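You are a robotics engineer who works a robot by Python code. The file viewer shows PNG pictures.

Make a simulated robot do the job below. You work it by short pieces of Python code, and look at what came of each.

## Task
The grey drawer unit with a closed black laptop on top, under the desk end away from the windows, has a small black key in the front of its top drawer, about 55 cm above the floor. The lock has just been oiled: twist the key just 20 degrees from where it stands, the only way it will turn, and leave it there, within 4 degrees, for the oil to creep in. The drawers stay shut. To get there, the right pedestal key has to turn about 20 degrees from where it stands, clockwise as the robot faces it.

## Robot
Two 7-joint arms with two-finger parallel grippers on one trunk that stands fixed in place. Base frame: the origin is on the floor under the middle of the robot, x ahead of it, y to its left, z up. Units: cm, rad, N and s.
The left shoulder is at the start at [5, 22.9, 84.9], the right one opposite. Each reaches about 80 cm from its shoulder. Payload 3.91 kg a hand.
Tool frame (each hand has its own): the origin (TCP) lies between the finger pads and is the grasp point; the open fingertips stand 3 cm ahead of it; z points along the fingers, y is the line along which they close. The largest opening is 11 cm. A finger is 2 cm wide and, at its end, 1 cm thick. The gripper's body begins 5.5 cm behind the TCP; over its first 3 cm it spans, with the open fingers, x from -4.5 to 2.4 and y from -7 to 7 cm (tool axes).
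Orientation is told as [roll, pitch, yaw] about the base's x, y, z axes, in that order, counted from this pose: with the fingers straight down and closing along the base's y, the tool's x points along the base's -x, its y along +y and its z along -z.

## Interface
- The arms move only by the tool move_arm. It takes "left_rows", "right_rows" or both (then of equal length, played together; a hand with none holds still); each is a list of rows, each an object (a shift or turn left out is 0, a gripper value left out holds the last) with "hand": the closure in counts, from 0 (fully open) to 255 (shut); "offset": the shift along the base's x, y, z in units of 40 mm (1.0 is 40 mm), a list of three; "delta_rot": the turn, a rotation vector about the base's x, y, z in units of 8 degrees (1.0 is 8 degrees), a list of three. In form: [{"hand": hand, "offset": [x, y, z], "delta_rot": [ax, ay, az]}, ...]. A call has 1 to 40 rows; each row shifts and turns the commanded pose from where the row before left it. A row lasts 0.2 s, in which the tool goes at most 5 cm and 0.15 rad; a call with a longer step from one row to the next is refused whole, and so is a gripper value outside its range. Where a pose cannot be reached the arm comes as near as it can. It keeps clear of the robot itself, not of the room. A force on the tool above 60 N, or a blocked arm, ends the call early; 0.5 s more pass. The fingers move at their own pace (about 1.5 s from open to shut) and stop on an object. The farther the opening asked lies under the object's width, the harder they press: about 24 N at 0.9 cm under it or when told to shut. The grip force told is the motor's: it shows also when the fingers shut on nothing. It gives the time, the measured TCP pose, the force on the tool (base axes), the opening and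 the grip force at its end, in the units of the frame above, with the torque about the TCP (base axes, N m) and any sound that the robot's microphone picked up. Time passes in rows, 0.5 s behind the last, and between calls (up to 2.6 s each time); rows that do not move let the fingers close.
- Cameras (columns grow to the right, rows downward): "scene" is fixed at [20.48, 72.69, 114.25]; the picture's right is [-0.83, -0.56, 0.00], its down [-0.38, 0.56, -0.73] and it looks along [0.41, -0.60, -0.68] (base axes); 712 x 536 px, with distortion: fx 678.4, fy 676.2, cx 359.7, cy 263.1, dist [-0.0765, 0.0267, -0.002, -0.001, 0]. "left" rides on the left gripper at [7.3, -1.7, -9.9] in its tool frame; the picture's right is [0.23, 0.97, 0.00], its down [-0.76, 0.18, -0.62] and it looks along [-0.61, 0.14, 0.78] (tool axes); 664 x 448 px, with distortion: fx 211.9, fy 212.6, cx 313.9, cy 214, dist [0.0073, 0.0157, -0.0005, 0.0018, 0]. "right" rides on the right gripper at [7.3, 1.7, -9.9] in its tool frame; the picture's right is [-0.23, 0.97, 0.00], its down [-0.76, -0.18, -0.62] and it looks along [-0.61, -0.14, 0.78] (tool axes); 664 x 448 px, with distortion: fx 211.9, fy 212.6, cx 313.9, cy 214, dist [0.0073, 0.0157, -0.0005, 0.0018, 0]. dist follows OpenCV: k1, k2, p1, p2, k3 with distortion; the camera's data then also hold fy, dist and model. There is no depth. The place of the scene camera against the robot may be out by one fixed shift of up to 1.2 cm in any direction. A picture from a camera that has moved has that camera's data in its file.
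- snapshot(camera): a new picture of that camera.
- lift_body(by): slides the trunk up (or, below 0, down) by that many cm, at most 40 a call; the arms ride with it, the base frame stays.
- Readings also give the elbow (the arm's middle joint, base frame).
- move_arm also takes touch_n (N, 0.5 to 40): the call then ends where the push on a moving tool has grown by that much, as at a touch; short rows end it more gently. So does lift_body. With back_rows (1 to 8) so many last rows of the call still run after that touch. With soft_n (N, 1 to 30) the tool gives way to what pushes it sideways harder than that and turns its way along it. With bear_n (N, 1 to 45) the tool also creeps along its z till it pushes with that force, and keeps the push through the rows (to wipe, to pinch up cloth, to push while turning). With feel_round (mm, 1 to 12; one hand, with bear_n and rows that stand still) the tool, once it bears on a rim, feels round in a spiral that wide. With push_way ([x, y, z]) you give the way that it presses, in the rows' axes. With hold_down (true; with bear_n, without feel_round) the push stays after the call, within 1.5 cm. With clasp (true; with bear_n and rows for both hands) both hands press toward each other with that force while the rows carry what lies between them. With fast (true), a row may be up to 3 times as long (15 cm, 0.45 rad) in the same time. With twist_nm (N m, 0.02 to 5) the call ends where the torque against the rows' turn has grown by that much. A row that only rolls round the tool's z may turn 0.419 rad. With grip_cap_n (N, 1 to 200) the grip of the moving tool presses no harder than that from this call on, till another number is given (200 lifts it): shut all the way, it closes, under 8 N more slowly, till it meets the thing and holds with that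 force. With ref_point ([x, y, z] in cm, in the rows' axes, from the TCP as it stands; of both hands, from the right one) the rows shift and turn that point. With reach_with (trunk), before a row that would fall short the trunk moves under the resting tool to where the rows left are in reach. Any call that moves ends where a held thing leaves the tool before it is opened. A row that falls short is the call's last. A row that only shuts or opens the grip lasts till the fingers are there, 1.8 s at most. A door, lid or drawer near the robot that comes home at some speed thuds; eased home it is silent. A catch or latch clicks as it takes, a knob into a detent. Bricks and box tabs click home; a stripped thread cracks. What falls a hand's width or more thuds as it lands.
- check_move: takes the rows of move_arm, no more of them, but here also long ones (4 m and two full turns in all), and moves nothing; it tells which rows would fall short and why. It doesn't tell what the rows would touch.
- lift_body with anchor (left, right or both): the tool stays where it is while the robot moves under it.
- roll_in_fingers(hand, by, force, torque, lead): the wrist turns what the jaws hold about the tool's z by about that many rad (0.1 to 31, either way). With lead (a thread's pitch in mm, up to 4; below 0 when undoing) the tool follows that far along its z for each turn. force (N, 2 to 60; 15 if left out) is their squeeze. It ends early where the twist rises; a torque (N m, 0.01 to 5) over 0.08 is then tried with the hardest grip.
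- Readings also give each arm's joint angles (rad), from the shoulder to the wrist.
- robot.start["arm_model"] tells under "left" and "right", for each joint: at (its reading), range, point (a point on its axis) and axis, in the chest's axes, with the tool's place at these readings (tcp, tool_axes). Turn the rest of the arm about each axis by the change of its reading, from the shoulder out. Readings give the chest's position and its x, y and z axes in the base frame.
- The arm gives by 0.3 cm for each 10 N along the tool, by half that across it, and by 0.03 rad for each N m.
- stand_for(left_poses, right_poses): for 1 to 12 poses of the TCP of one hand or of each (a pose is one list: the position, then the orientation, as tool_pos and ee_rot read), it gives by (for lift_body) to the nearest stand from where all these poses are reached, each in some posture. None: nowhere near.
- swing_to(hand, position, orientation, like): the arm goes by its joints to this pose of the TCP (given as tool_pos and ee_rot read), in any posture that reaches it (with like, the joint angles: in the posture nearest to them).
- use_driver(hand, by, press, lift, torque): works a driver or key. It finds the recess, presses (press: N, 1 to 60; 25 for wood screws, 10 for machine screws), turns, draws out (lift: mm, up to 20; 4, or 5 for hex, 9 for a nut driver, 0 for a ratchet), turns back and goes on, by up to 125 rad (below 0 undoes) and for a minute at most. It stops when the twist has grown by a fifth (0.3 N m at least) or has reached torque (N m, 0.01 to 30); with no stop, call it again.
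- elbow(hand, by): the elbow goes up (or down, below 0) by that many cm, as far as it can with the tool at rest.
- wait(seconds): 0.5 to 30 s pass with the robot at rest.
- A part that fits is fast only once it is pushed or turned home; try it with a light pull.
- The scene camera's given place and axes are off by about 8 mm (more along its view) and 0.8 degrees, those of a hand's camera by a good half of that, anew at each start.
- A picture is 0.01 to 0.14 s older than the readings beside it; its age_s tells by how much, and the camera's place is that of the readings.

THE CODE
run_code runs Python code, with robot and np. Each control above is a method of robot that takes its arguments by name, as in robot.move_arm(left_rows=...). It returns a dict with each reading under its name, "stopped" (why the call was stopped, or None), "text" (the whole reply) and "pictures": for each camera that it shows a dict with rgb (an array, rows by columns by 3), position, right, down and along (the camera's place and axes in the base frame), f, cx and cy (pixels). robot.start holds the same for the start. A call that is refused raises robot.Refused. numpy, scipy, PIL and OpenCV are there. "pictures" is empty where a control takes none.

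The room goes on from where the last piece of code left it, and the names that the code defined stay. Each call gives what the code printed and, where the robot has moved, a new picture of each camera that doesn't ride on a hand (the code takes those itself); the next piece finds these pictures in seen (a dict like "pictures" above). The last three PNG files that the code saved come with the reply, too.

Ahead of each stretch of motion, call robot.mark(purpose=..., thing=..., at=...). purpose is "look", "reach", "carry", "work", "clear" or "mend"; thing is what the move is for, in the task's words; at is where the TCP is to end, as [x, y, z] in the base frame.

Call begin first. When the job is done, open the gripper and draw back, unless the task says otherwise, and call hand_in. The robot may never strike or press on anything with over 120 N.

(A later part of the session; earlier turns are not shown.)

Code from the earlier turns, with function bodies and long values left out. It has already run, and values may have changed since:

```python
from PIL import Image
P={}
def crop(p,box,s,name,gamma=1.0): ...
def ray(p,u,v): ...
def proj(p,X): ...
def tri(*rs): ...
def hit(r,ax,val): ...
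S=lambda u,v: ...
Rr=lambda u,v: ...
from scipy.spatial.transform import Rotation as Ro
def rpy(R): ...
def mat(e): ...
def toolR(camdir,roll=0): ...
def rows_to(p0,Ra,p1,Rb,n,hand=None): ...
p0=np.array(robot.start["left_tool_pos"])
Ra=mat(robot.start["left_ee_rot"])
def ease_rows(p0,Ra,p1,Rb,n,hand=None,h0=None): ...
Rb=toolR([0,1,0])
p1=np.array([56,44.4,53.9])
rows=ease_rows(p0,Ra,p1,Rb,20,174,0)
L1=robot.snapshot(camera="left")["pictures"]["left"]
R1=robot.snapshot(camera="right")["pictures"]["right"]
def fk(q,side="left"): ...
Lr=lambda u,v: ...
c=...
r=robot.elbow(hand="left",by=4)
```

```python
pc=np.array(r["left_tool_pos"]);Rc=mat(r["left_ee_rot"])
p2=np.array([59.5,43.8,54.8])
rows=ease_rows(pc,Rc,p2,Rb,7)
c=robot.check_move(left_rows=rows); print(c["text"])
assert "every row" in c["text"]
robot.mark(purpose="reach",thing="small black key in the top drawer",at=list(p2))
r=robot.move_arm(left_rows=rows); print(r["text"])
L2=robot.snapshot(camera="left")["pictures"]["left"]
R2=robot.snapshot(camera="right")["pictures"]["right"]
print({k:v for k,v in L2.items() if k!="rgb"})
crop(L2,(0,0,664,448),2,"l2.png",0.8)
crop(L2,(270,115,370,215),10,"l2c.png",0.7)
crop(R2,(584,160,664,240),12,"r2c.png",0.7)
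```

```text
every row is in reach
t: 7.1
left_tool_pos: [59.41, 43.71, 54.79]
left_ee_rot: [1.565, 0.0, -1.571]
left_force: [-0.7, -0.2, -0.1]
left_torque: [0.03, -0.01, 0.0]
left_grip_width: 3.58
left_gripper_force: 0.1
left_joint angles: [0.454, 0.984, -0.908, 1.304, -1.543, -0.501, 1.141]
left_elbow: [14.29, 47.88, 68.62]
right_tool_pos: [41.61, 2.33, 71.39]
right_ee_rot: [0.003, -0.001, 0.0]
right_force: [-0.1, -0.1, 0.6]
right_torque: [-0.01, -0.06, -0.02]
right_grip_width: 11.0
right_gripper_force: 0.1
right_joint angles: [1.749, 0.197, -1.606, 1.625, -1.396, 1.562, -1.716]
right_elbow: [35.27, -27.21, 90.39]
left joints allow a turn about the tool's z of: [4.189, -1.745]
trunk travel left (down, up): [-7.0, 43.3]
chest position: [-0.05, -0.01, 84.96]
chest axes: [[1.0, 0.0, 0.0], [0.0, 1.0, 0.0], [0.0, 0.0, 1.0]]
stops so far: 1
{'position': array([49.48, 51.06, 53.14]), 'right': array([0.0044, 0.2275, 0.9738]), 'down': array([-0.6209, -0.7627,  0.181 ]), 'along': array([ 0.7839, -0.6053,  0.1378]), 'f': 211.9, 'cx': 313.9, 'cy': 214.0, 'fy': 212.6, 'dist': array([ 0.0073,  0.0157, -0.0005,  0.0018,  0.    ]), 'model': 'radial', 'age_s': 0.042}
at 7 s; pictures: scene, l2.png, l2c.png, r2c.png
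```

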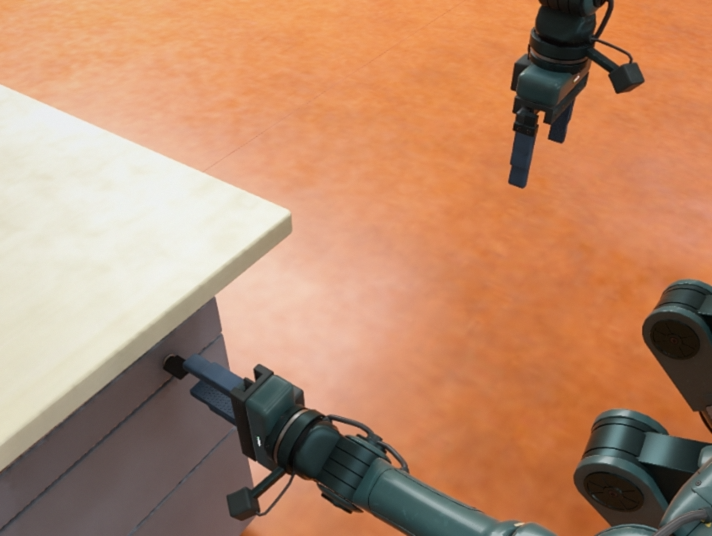

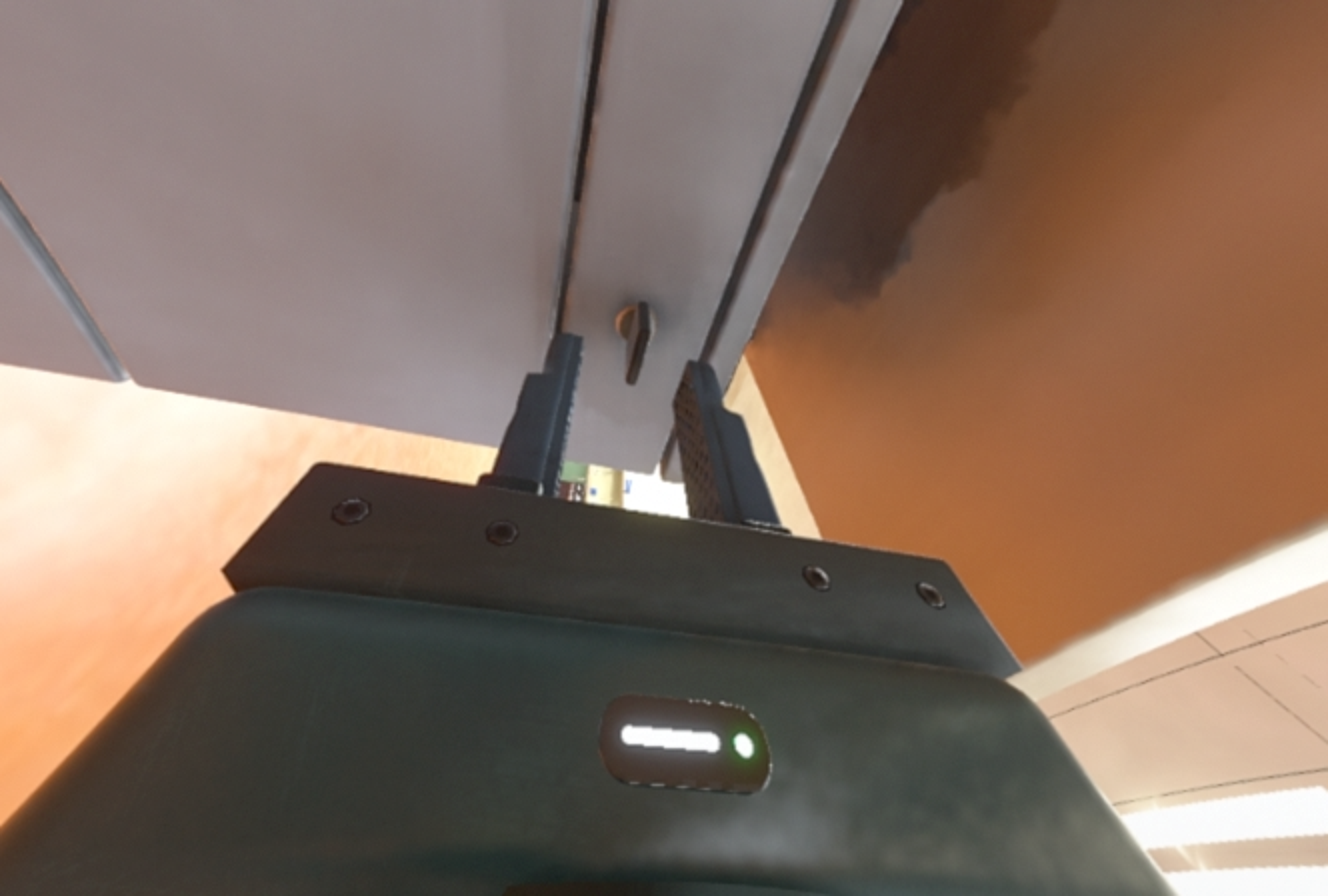

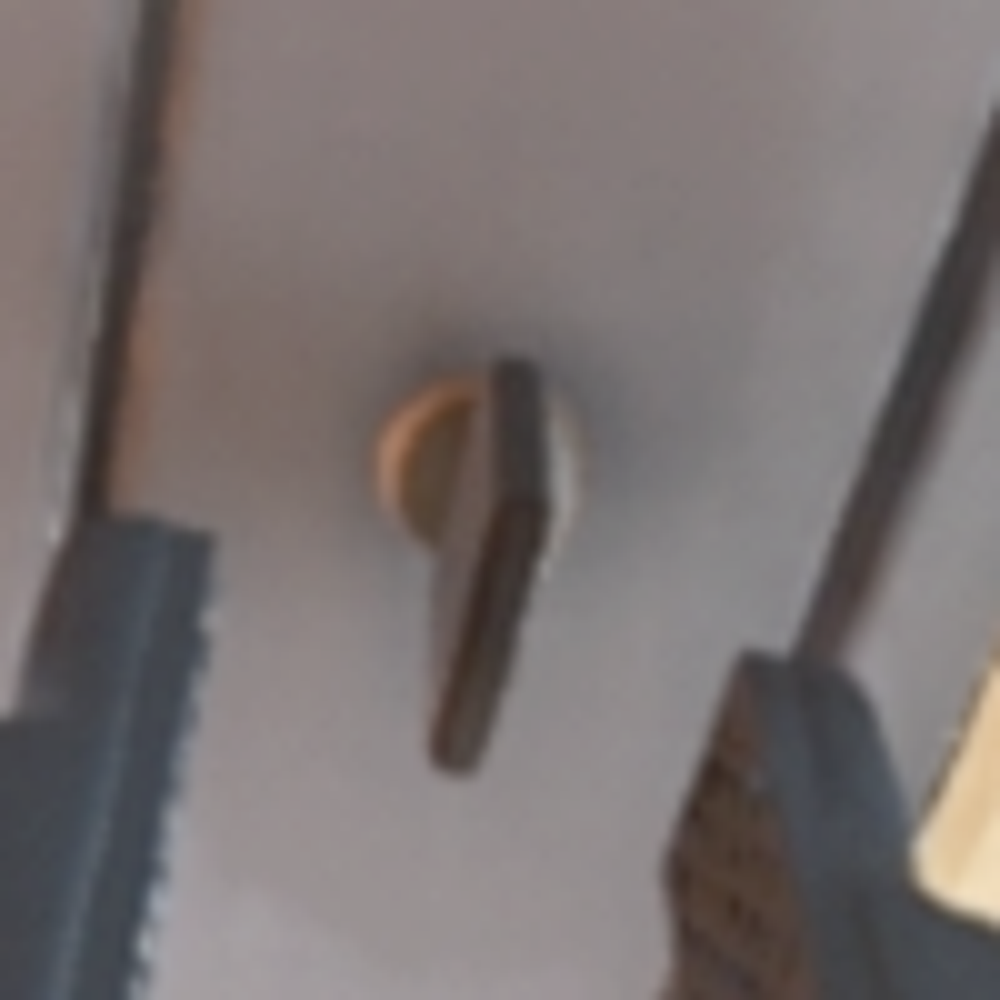

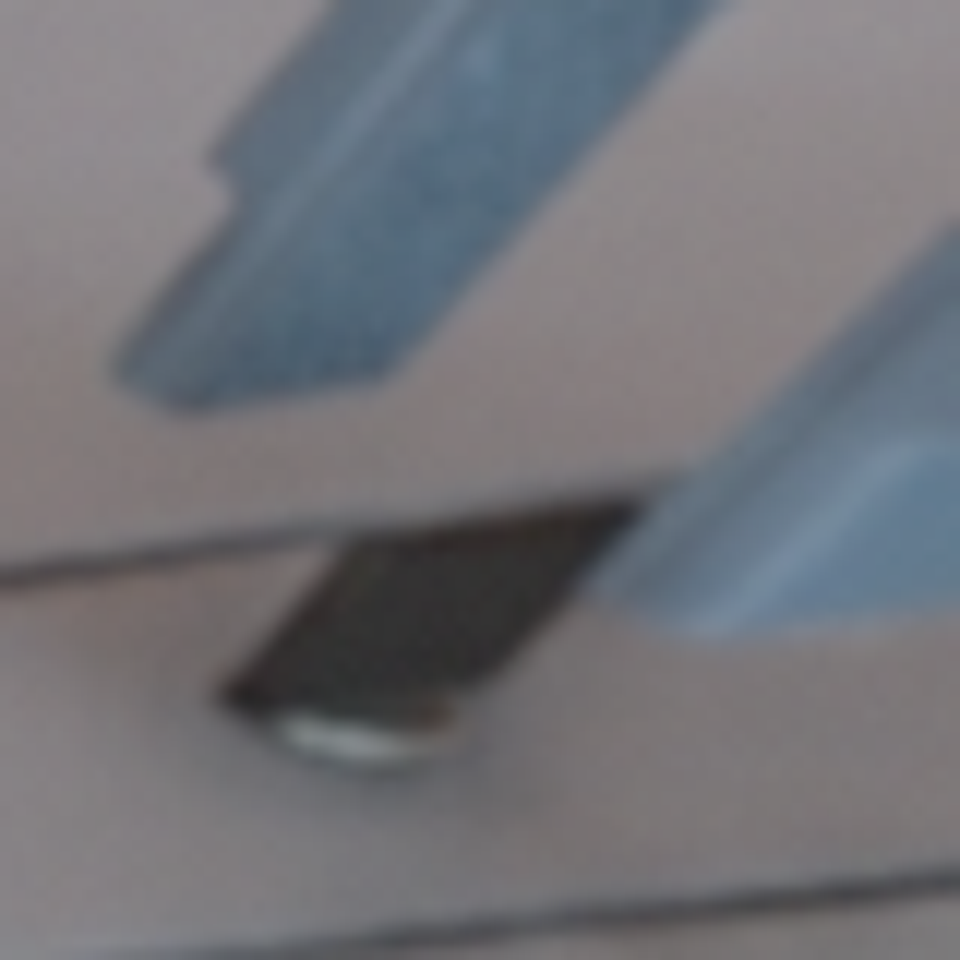

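```python
S2=seen["scene"]
crop(S2,(150,335,240,415),12,"s2c.png",0.6)
L2r=lambda u,v:ray(L2,270+u/10-.5,115+v/10-.5)
R2r=lambda u,v:ray(R2,584+u/12-.5,160+v/12-.5)
pc=np.array(r["left_tool_pos"]);Rc=mat(r["left_ee_rot"])
for sx in (1,-1):
  for sy in (-1,1):
    X=pc+Rc@np.array([sx,1.79*sy,3]); print(sx,sy,X.round(2),"L",((proj(L2,X)[0]+.5-[270,115])*10).round(),"R",((proj(R2,X)[0]+.5-[584,160])*12).round(),"S",((proj(S2,X)[0]+.5-[150,335])*12).round())
print("lower +",tri(L2r(215,538),R2r(385,378)))
print("upper -",tri(L2r(668,860),R2r(585,595)))
for n,a,b,c,d in [("out lo",(712,420),(385,325),(315,785),(453,772)),("out hi",(490,635),(780,280),(452,350),(525,503)),("in hi",(215,445),(560,520),(475,215),(513,358))]:
    print(n,tri(Rr(*b),L2r(*d)),tri(Lr(*c),L2r(*d)),tri(Rr(*b),Lr(*c),L2r(*d)),hit(L2r(*d),0,63.3))
# seams: direction of the drawer front
def seam(p,pts):
    g=p["rgb"].astype(float).mean(2); (u0,v0),(u1,v1)=pts; out=[]
    for v in range(int(v0),int(v1)):
        u=int(round(u0+(u1-u0)*(v-v0)/(v1-v0))); w=g[v,u-8:u+9]; w=np.clip((np.median(np.r_[w[:2],w[-2:]])+w.min())/2-w,0,None)
        if w.sum()>0: out.append((u-8+(w*np.arange(17)).sum()/w.sum(),v))
    D=np.array([ray(p,*q)[1] for q in out]); return np.linalg.svd(D)[2][2]
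n1=seam(L2,[(301,2),(279,160)]); n2=seam(L2,[(421,2),(353,175)])
d=np.cross(n1,n2); print(n1,n2,d/np.linalg.norm(d))
n3=seam(L1,[(326,2),(284,160)]); n4=seam(L1,[(415,2),(338,185)])
d=np.cross(n3,n4); print(n3,n4,d/np.linalg.norm(d))
for p,a,b in [(L2,(1,97),(58,184)),(L1,(87,2),(113,150))]:
    n=np.cross(ray(p,*a)[1],ray(p,*b)[1]); d=np.cross(n,[0,0,1]); print(d/np.linalg.norm(d))
```

```text
1 -1 [62.4  44.71 52.98] L [210. 506.] R [519. 367.] S [513. 513.]
1 1 [62.42 44.71 56.56] L [730. 616.] R [958. 540.] S [443. 272.]
-1 -1 [62.4  42.71 52.98] L [165. 759.] R [288. 401.] S [660. 376.]
-1 1 [62.42 42.71 56.56] L [646. 853.] R [682. 574.] S [597. 133.]
lower + (array([62.71, 44.18, 52.81]), [0.27, 0.27])
upper - (array([62.73, 42.36, 56.63]), [0.23, 0.23])
out lo (array([63.27, 42.38, 54.9 ]), [0.28, 0.28]) (array([62.77, 42.84, 55.04]), [0.03, 0.03]) (array([63.3 , 42.48, 54.93]), [0.37, 0.18, 0.21]) [63.3  42.52 55.14]
out hi (array([63.24, 44.71, 54.93]), [0.21, 0.21]) (array([62.56, 45.11, 54.97]), [0.05, 0.05]) (array([63.27, 44.79, 54.93]), [0.25, 0.11, 0.19]) [63.3  44.8  55.12]
in hi (array([65.99, 44.69, 54.97]), [0.15, 0.15]) (array([64.91, 45.16, 54.94]), [0.04, 0.04]) (array([66.02, 44.77, 54.95]), [0.18, 0.11, 0.16]) [63.3  45.79 54.78]
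[ 0.06990388 -0.00216589  0.99755138] [-0.30117492  0.00159178  0.95356758] [-0.00995115 -0.9999494  -0.00147376]
[-0.10009503  0.00190303 -0.99497606] [ 0.17713476 -0.00609815 -0.98416771] [-2.88879105e-02 -9.99582163e-01  9.94292321e-04]
[ 0.0217989   0.99976238 -0.        ]
[ 0.0385994   0.99925477 -0.        ]
at 7 s; pictures: s2c.png
```

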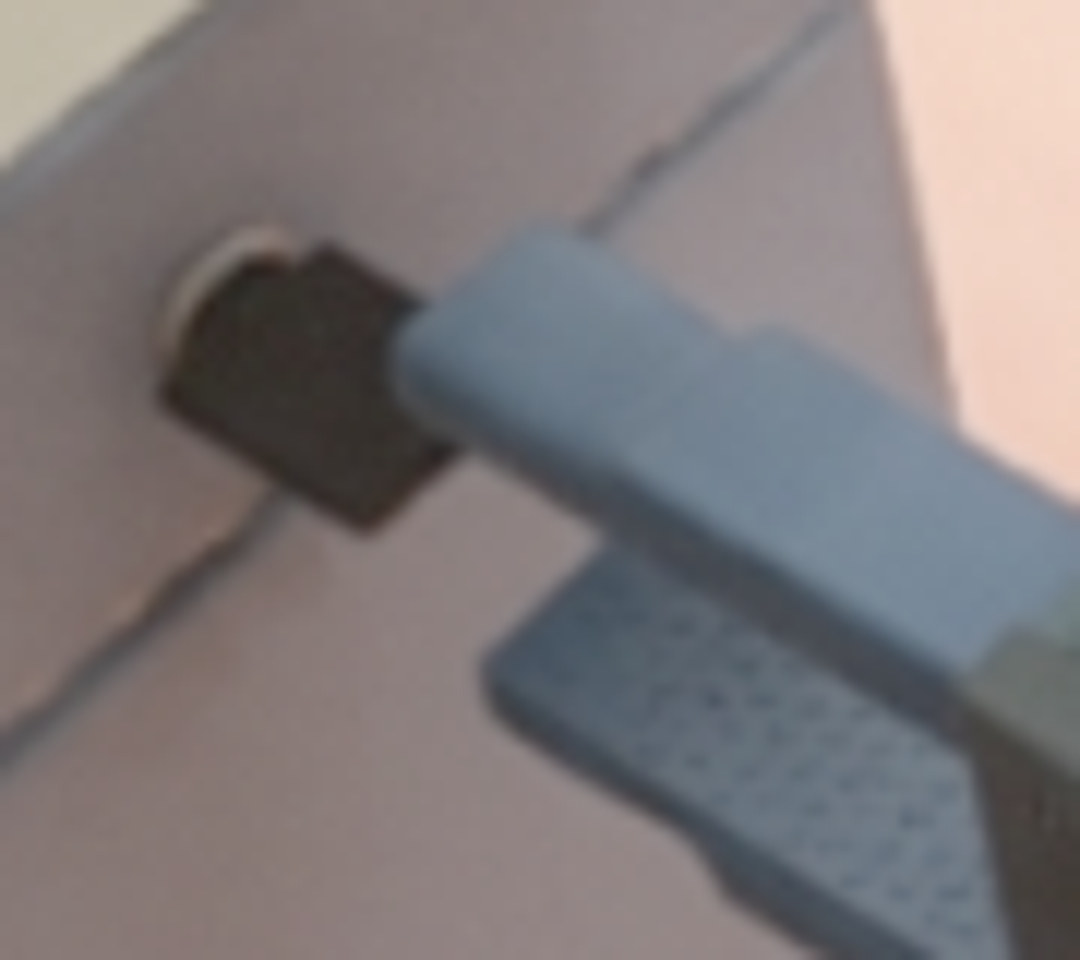

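```python
from scipy.optimize import least_squares
offL=np.array([1.5,2.0]);offR=np.array([-113,15])/12;offS=np.array([-43,150])/12
def kp(q,i,j,k):
    x,y,z,ang,ln,w,t=q
    return np.array([x+i*ln,y,z])+Ro.from_rotvec([np.radians(ang),0,0]).apply([0,j*w/2,k*t/2])
sp=lambda u,v:np.array([150+u/16-.5,340+v/16-.5])-offS
rp=lambda u,v:np.array([584+u/12-.5,160+v/12-.5])-offR
lp=lambda u,v:np.array([270+u/10-.5,115+v/10-.5])-offL
l1p=lambda u,v:np.array([296+u/20-.5,135+v/20-.5])-offL*.85
obs=[(S2,sp(435,245),(1,-1,1),.5),(S2,sp(712,420),(0,-1,0),.5),(S2,sp(490,638),(0,1,-1),.5),(S2,sp(213,445),(1,1,0),.5),
(R2,rp(215,692),(1,-1,-1),1),(R2,rp(345,535),(0,-1,-1),1),
(L2,lp(453,772),(0,-1,0),1),(L2,lp(525,503),(0,1,0),1),(L2,lp(492,356),(1,1,-1),1),(L2,lp(535,362),(1,1,1),1),(L2,lp(497,497),(0,1,-1),1),(L2,lp(551,510),(0,1,1),1),
(L1,l1p(315,785),(0,-1,0),.5),(L1,l1p(452,350),(0,1,0),.5),(L1,l1p(475,215),(1,1,0),.5)]
f=lambda q:np.concatenate([(proj(p,kp(q,*c))[0]-u)*w for p,u,c,w in obs])
s=least_squares(f,[63,43.7,54.9,0,2.7,2.3,.4]); print(s.x.round(2),s.fun.round(1)); Q=s.x
```

```text
[62.95 43.99 54.94 -1.19  2.54  2.17  0.35] [ 0.1  0.3 -0.3  0.2 -0.   0.3  0.4  0.8 -1.   0.1  0.4 -0.2  0.3 -0.2
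 -0.3 -0.1  0.2 -0.1  0.3  0.3 -0.   0.  -0.4 -0.3  0.6  0.1  0.6  0.3
  0.7  0.5]
at 7 s; pictures: none, as the robot has not moved
```

```python
p3=np.array([61.9,43.95,54.94])
rows=ease_rows(pc,Rb,p3,Rb,5,220,174)
robot.mark(purpose="reach",thing="small black key in the top drawer",at=list(p3))
r=robot.move_arm(left_rows=rows,touch_n=5)
def show(r): print("\n".join(l for l in r["text"].split("\n") if not l.startswith(("right","chest","trunk"))))
show(r)
L3=robot.snapshot(camera="left")["pictures"]["left"]
R3=robot.snapshot(camera="right")["pictures"]["right"]
S3=robot.snapshot(camera="scene")["pictures"]["scene"]
crop(L3,(270,135,370,235),10,"l3c.png",0.7)
crop(R3,(584,160,664,240),12,"r3c.png",0.7)
crop(S3,(150,335,240,415),12,"s3c.png",0.6)
for c in [(1,1,0),(0,1,0),(0,-1,0)]: print(((proj(L3,kp(Q,*c))[0]+offL+.5-[270,135])*10).round())
```

```text
t: 8.5
left_tool_pos: [61.87, 44.11, 54.9]
left_ee_rot: [1.565, 0.0, -1.571]
left_force: [0.3, -0.6, -0.1]
left_torque: [0.03, 0.0, 0.01]
left_grip_width: 1.55
left_gripper_force: 0.1
left_joint angles: [0.538, 0.927, -0.935, 1.189, -1.628, -0.461, 1.225]
left_elbow: [16.37, 46.86, 68.31]
left joints allow a turn about the tool's z of: [4.887, -1.745]
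stops so far: 1
[513. 344.]
[519. 534.]
[445. 812.]
at 9 s; pictures: scene, l3c.png, r3c.png, s3c.png
```

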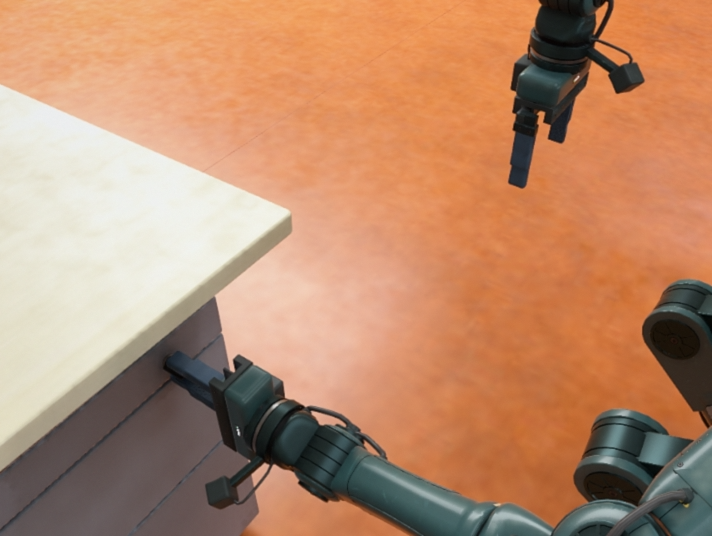

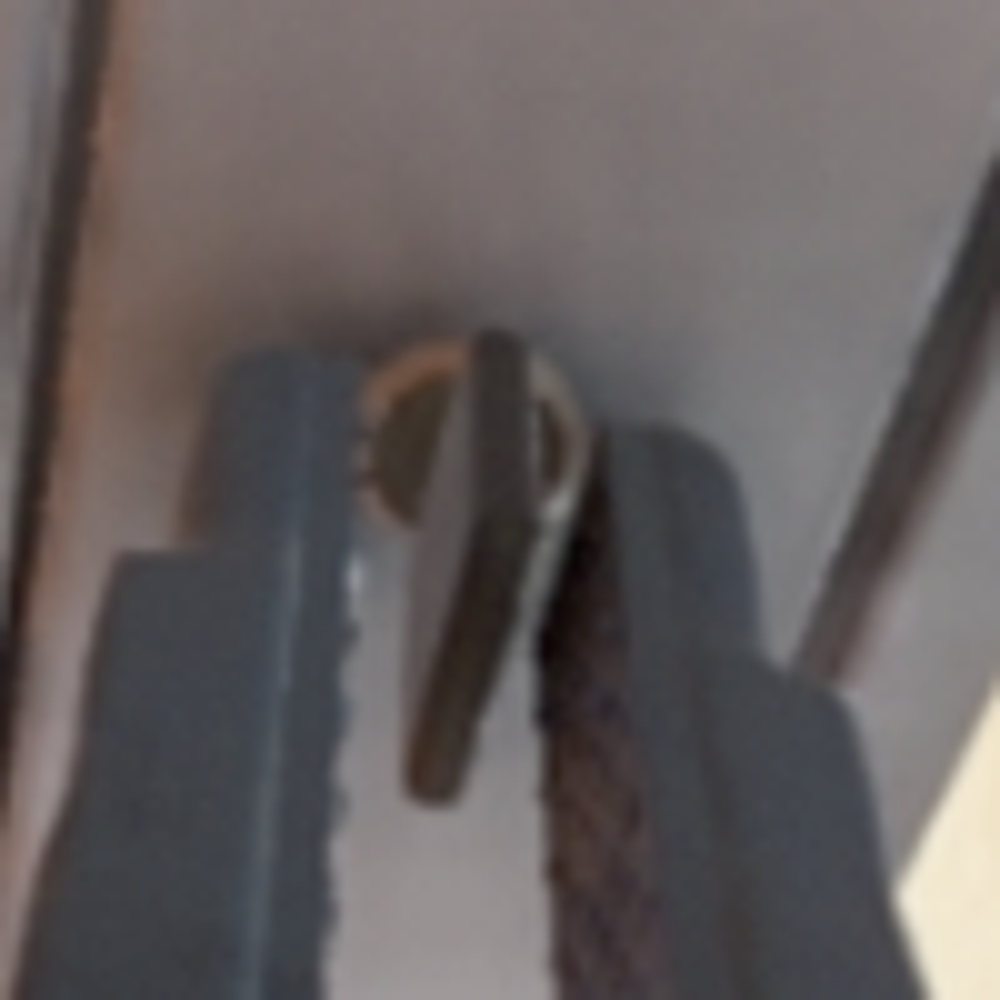

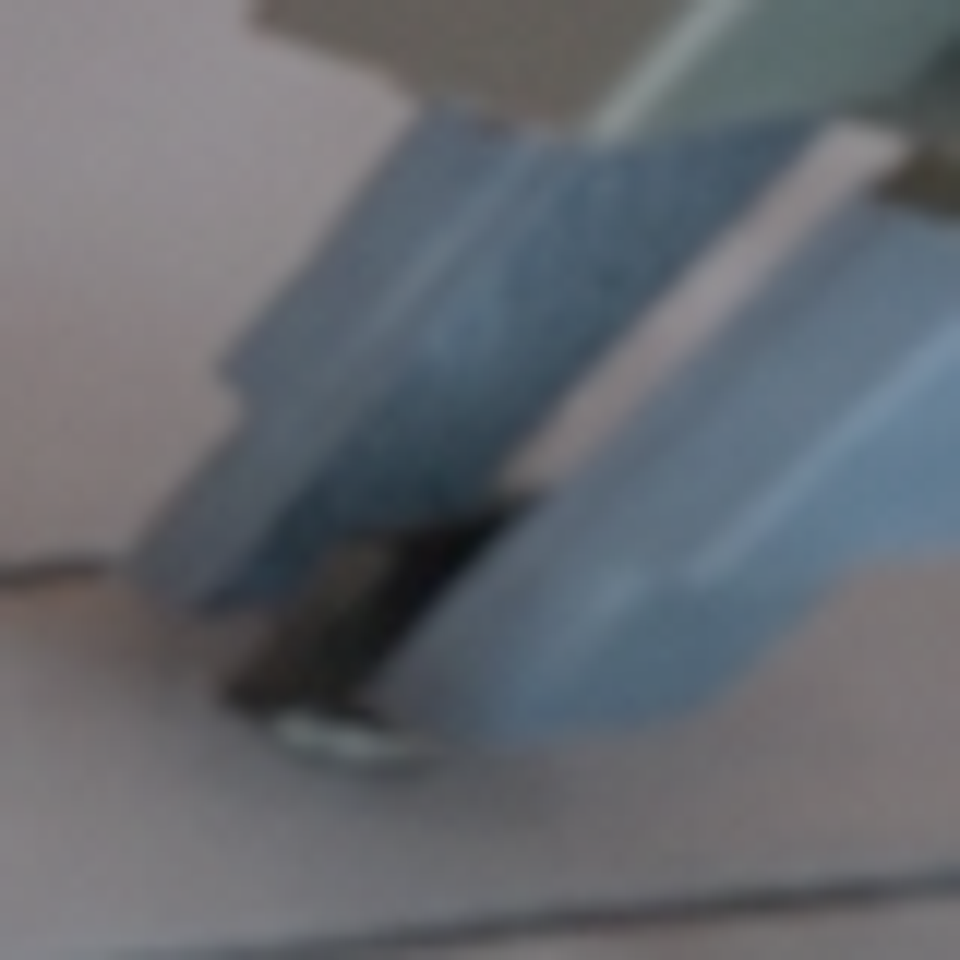

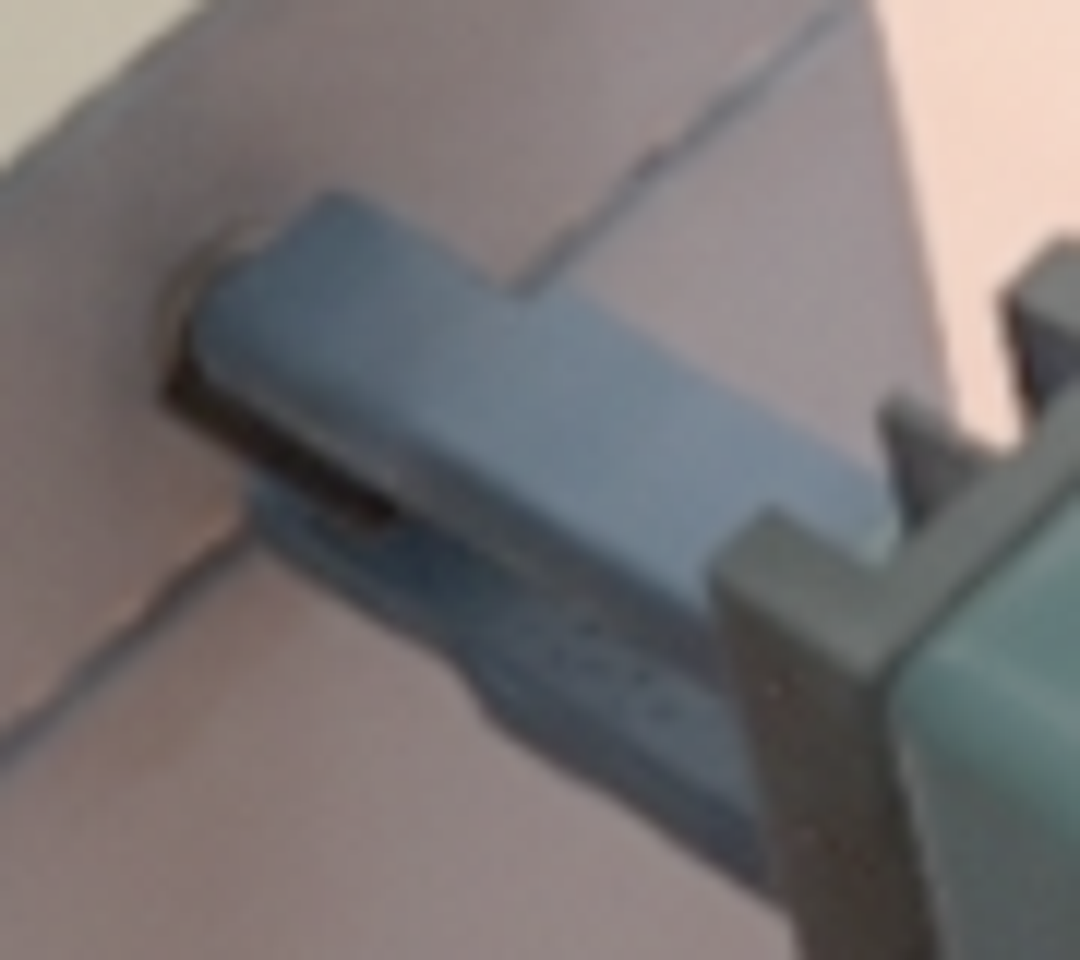

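```python
robot.mark(purpose="reach",thing="small black key in the top drawer",at=[61.9,44.0,54.9])
r=robot.move_arm(left_rows=[{"hand":255,"offset":[0,-0.025,0]},{"hand":255},{"hand":255}]); show(r)
L4=robot.snapshot(camera="left")["pictures"]["left"]; r4=r
crop(L4,(270,135,370,235),10,"l4c.png",0.7)
if r["stopped"] is None and np.linalg.norm(r["left_force"])<10 and r["left_gripper_force"]>10:
    robot.mark(purpose="work",thing="small black key in the top drawer",at=[61.9,44.0,54.9])
    r=robot.move_arm(left_rows=[{"delta_rot":[a/8,0,0]} for a in (1.5,2.5,3,3,3,3,2.5,1.5)],twist_nm=0.8); show(r)
    print("turned",np.degrees(Ro.from_matrix(mat(r["left_ee_rot"])@mat(r4["left_ee_rot"]).T).as_rotvec()))
    L5=robot.snapshot(camera="left")["pictures"]["left"]
    crop(L5,(270,135,370,235),10,"l5c.png",0.7)
```

```text
t: 9.7
left_tool_pos: [62.06, 44.03, 54.99]
left_ee_rot: [1.569, 0.003, -1.569]
left_force: [1.6, 2.2, 0.4]
left_mean force: [1.36, 2.57, 0.75]
left_torque: [0.04, -0.05, 0.09]
left_grip_width: 0.46
left_gripper_force: 24.7
left_joint angles: [0.536, 0.927, -0.934, 1.192, -1.628, -0.464, 1.223]
left_elbow: [16.37, 46.86, 68.31]
left joints allow a turn about the tool's z of: [4.887, -1.745]
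stops so far: 1
t: 11.6
left_tool_pos: [62.06, 44.03, 54.99]
left_ee_rot: [1.571, 0.347, -1.571]
left_force: [-0.3, 3.4, 1.3]
left_torque: [-0.03, -0.11, 0.03]
left_grip_width: 0.46
left_gripper_force: 24.1
left_joint angles: [0.529, 0.923, -0.922, 1.19, -1.635, -0.461, 0.876]
left_elbow: [16.16, 46.66, 68.34]
left joints allow a turn about the tool's z of: [4.538, -2.094]
stops so far: 1
turned [19.70983002 -0.09770425 -0.1335093 ]
at 12 s; pictures: scene, l4c.png, l5c.png
```

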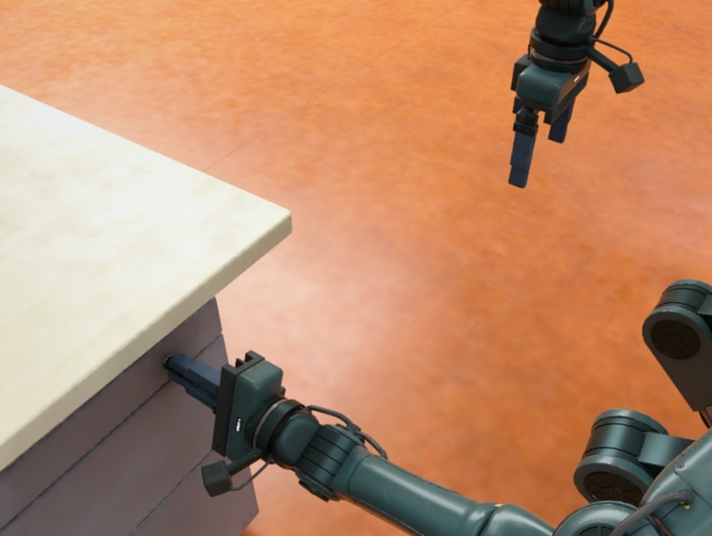

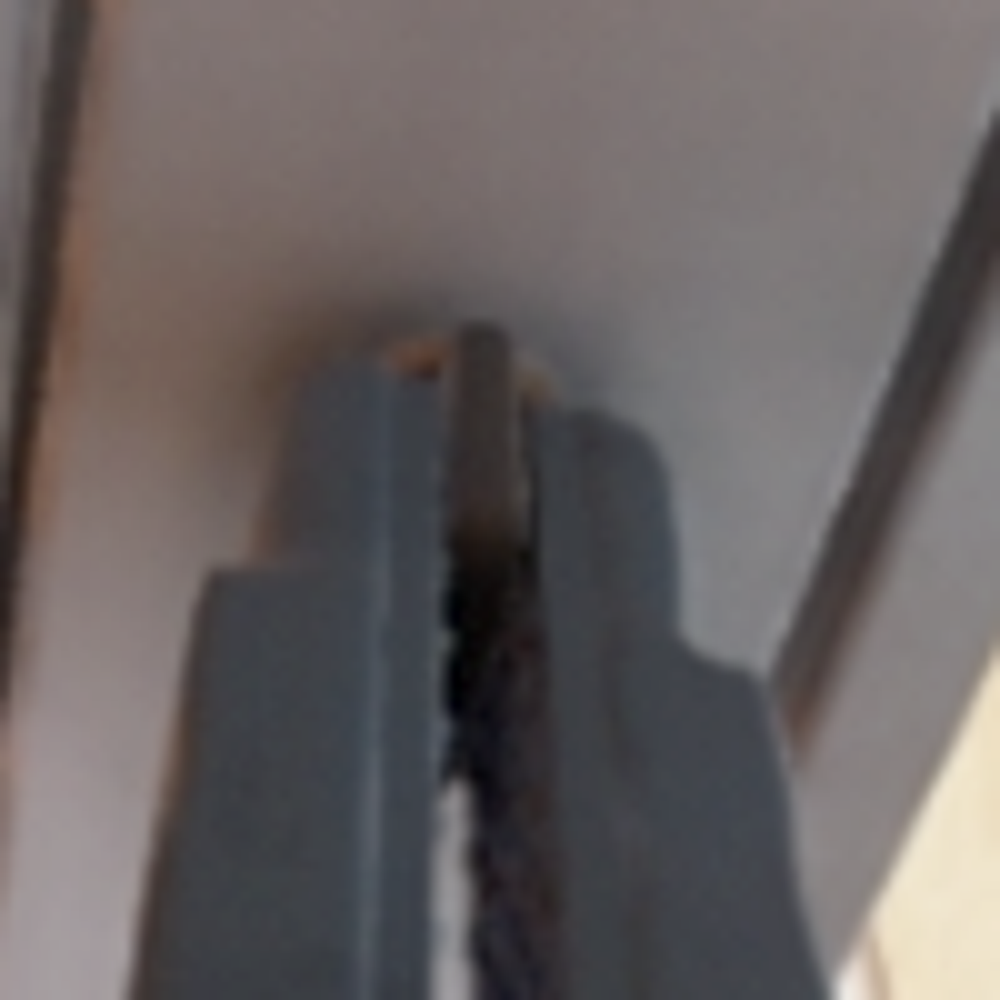

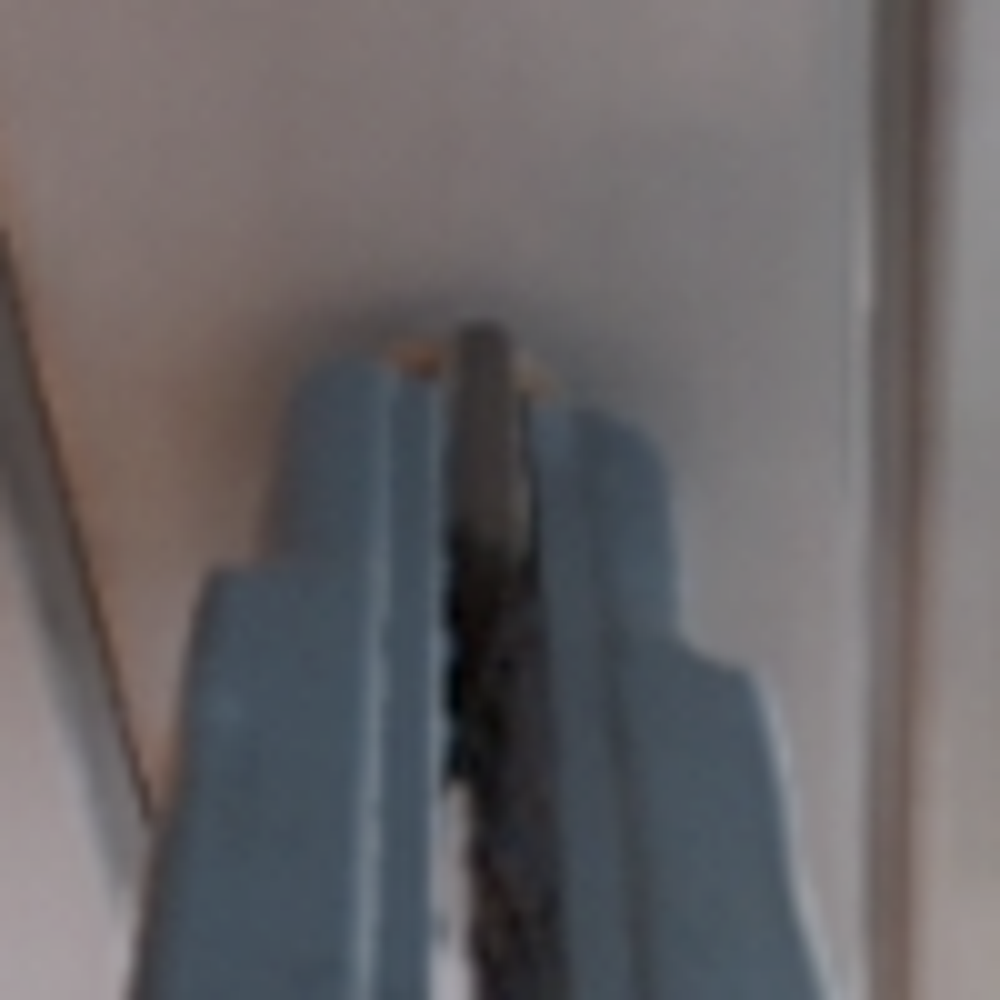

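```python
robot.mark(purpose="clear",thing="small black key in the top drawer",at=list(r["left_tool_pos"]))
r=robot.move_arm(left_rows=[{"hand":185}]); show(r)
L6=robot.snapshot(camera="left")["pictures"]["left"]
crop(L6,(270,135,370,235),10,"l6c.png",0.7)
```

```text
t: 12.4
left_tool_pos: [62.04, 43.9, 54.95]
left_ee_rot: [1.57, 0.348, -1.57]
left_force: [1.1, 0.1, 0.3]
left_mean force: [-0.26, 0.86, 0.54]
left_torque: [-0.05, 0.0, 0.01]
left_grip_width: 2.98
left_gripper_force: 0.0
left_joint angles: [0.531, 0.918, -0.922, 1.187, -1.637, -0.461, 0.876]
left_elbow: [16.19, 46.43, 68.48]
left joints allow a turn about the tool's z of: [4.538, -2.094]
stops so far: 1
at 12 s; pictures: scene, l6c.png
```

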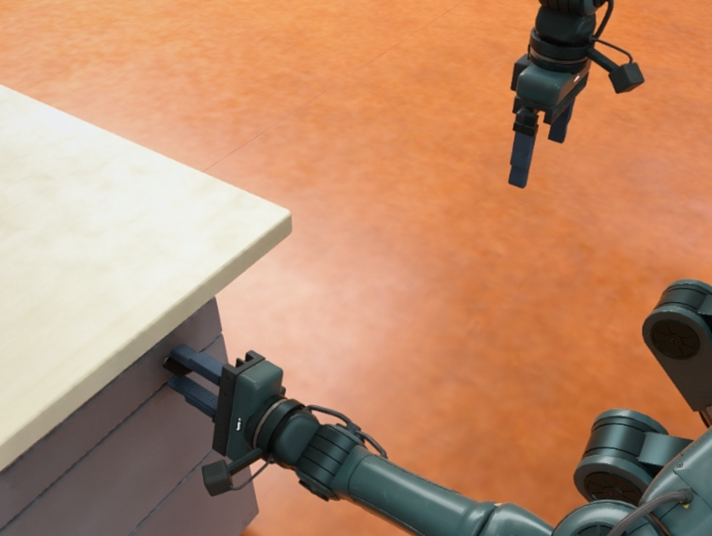

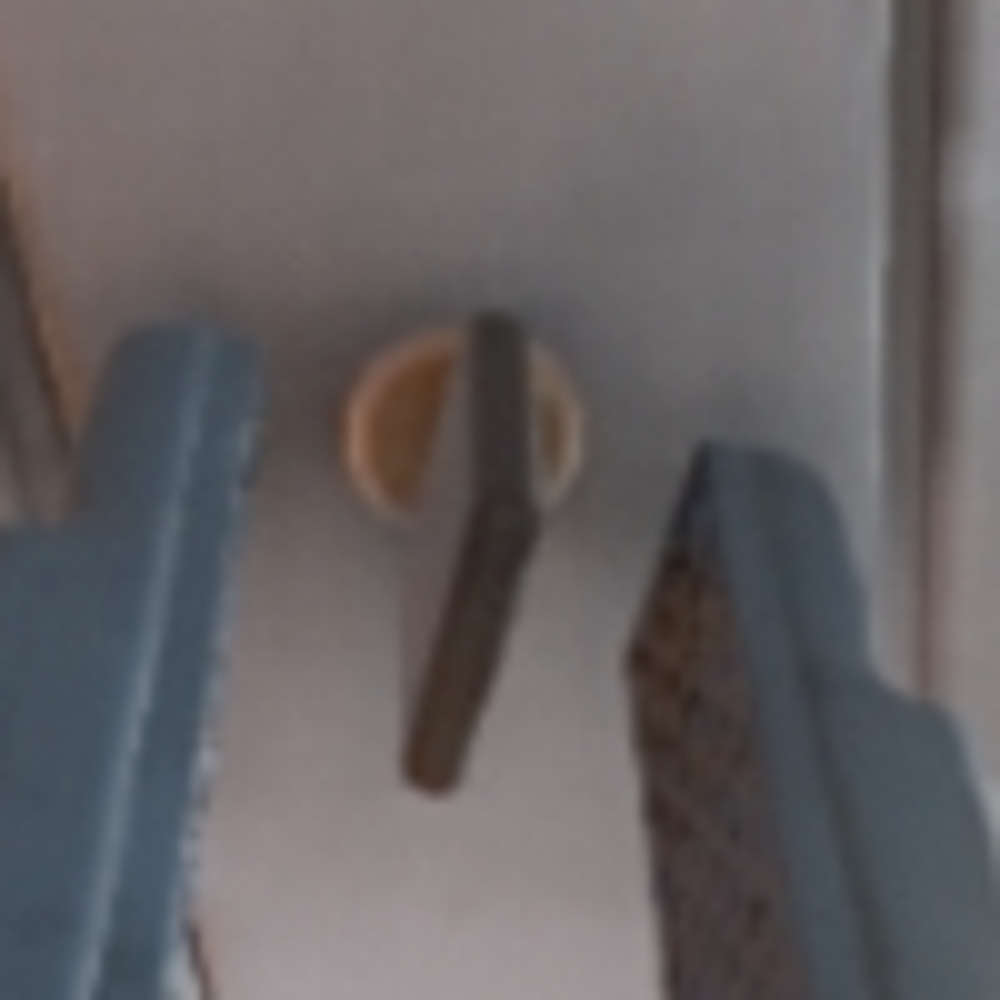

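```python
dx=[-.5,-1,-1.2,-1.2,-1.1,-1,-.7,-.3]; dz=[0,0,.2,.5,.6,.6,.4,.2]; ry=[0,0,1,3,3.5,3.5,2.5,1.5]
rows=[{"offset":[a/4,0,b/4],"delta_rot":[0,c/8,0],"hand":int(max(0,185-27*(i+1)))} for i,(a,b,c) in enumerate(zip(dx,dz,ry))]
c=robot.check_move(left_rows=rows); assert "every row" in c["text"]
robot.mark(purpose="clear",thing="small black key in the top drawer",at=[55,43.9,57.4])
r=robot.move_arm(left_rows=rows); show(r)
L7=robot.snapshot(camera="left")["pictures"]["left"]; S7=robot.snapshot(camera="scene")["pictures"]["scene"]
crop(L7,(0,0,664,448),2,"l7.png",0.8)
crop(S7,(150,340,210,395),16,"s7c.png",0.5)
def ang(p,a,b,o=(270,135),s=10):
    A,B=[hit(ray(p,o[0]+u/s-.5-offL[0],o[1]+v/s-.5-offL[1]),0,62.95) for u,v in (a,b)]
    return np.degrees(np.arctan2(A[2]-B[2],A[1]-B[1])).round(1)
print("before",ang(L3,(505,522),(433,795)),"after",ang(L6,(505,510),(431,785)))
Q2=Q.copy();Q2[3]=20
u,v=(proj(L7,kp(Q2,.5,0,0))[0]+offL).astype(int)
crop(L7,(u-22,v-22,u+22,v+22),20,"l7c.png",0.7)
from PIL import ImageDraw
im=Image.open("l7c.png");d=ImageDraw.Draw(im)
d.line([tuple((proj(L7,kp(Q2,*c))[0]+offL*.85+.5-[u-22,v-22])*20) for c in [(1,1,0),(0,1,0),(0,-1,0)]],fill="red",width=2); im.save("l7c.png")
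```

```text
t: 14.4
left_tool_pos: [54.94, 43.84, 57.6]
left_ee_rot: [1.291, 0.335, -1.666]
left_force: [0.1, -0.1, 0.0]
left_torque: [0.03, -0.01, -0.02]
left_grip_width: 10.94
left_gripper_force: 0.0
left_joint angles: [0.452, 1.267, -0.953, 1.662, -0.728, -0.387, 0.161]
left_elbow: [10.57, 52.1, 75.63]
left joints allow a turn about the tool's z of: [3.491, -5.76]
stops so far: 1
before -0.8 after 19.3
at 14 s; pictures: scene, l7.png, s7c.png, l7c.png
```

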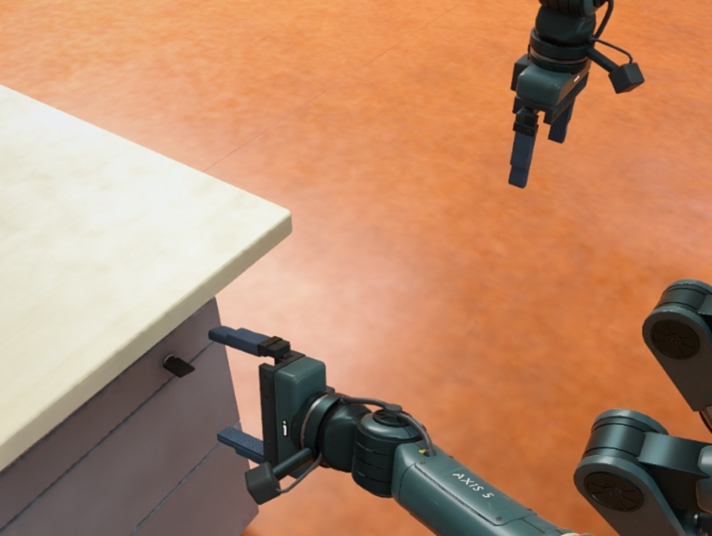

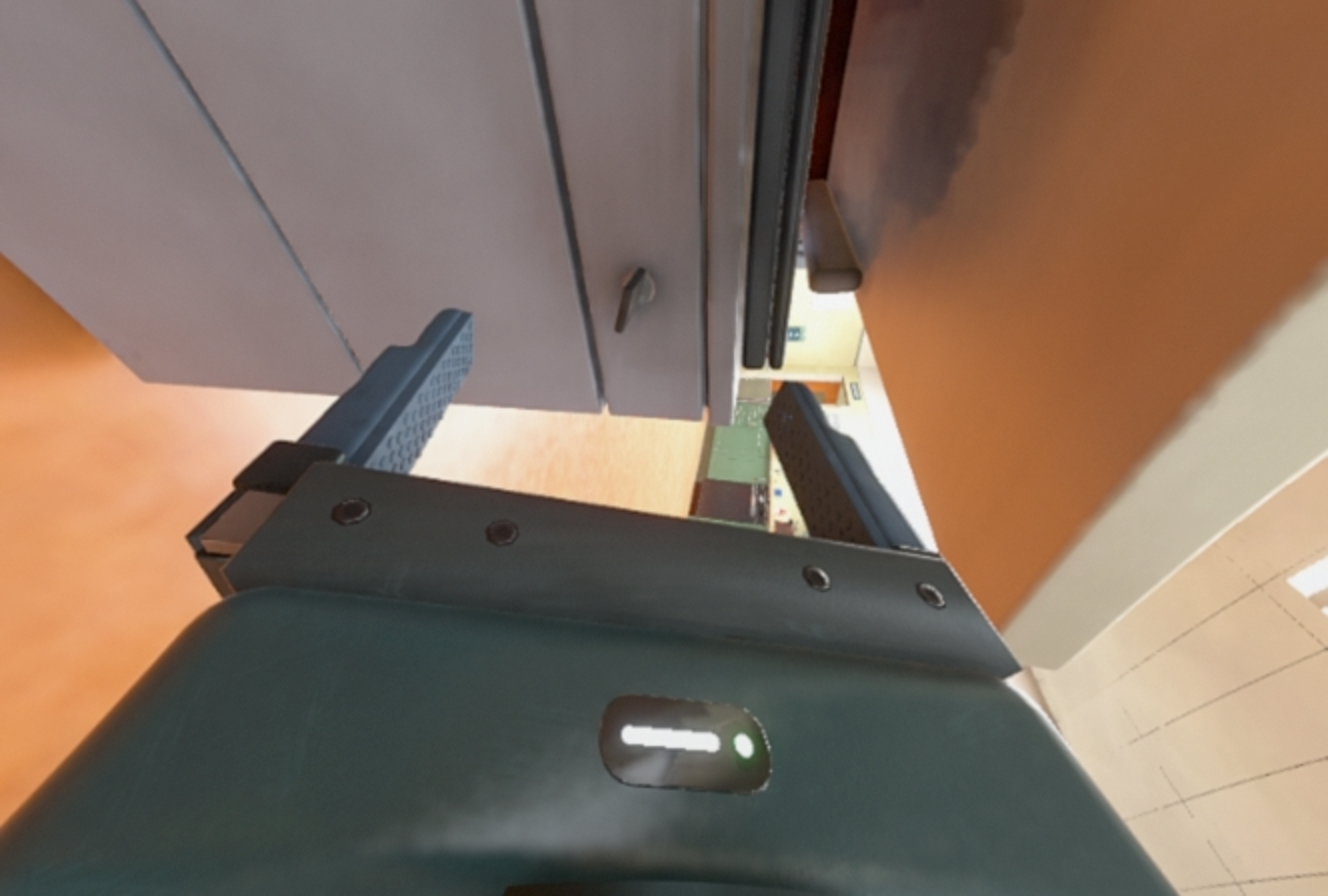

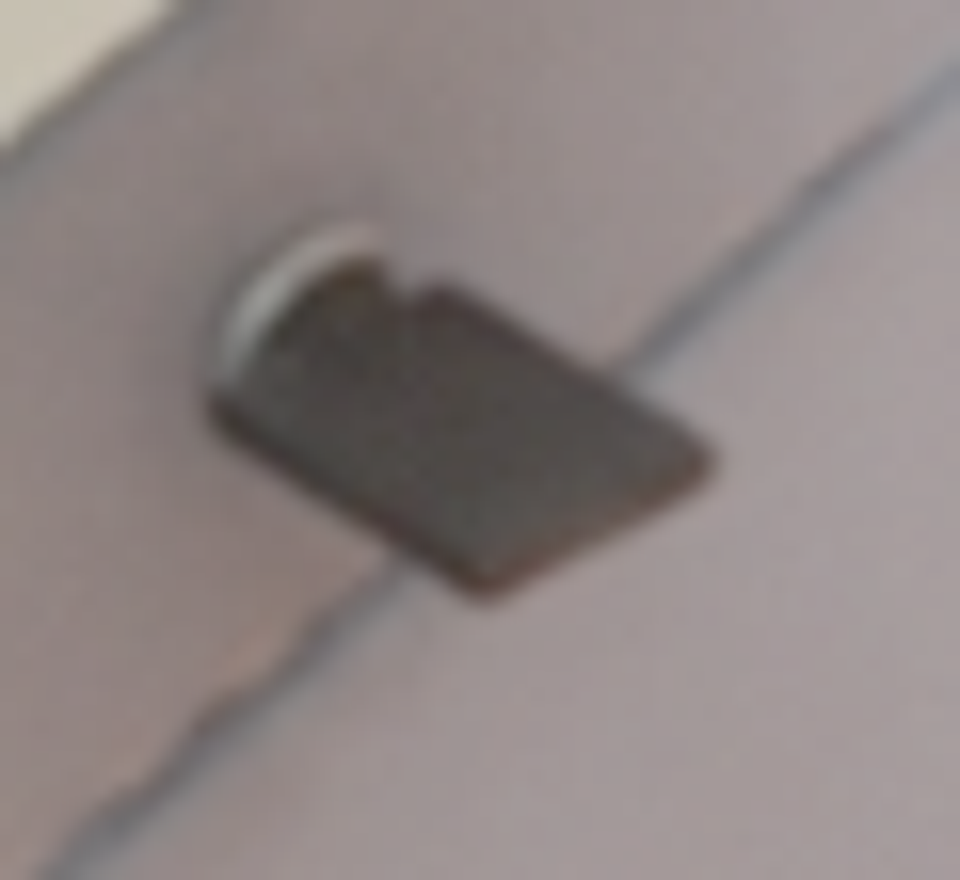

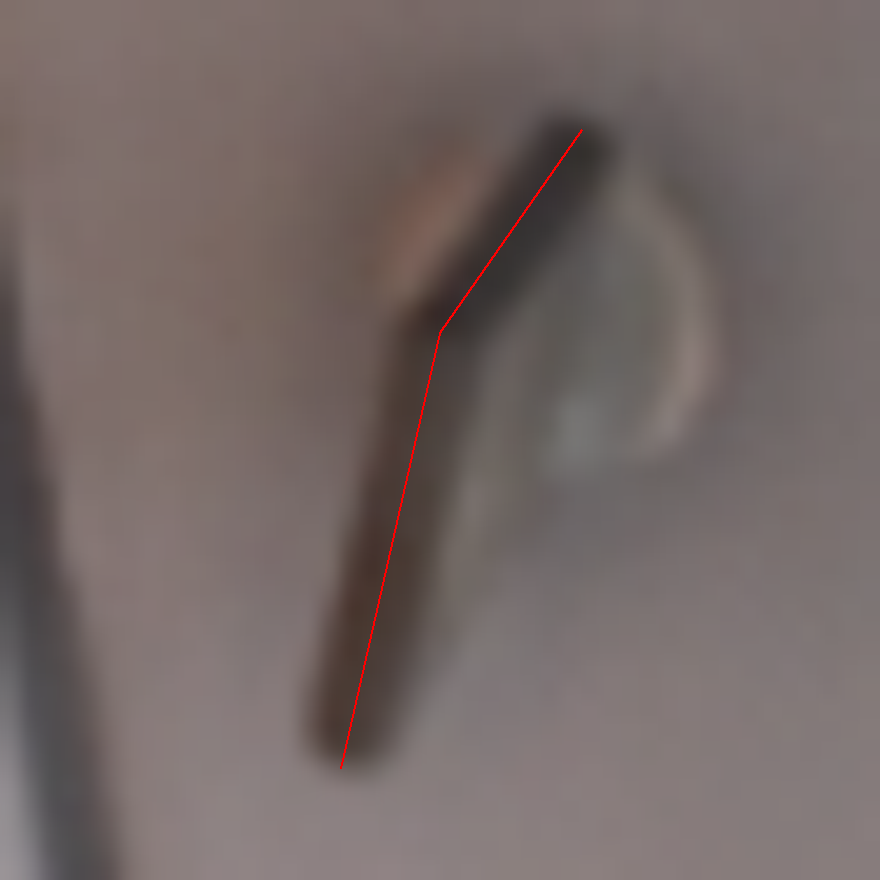

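Request:
hand_in()

```text
Handed in.
```

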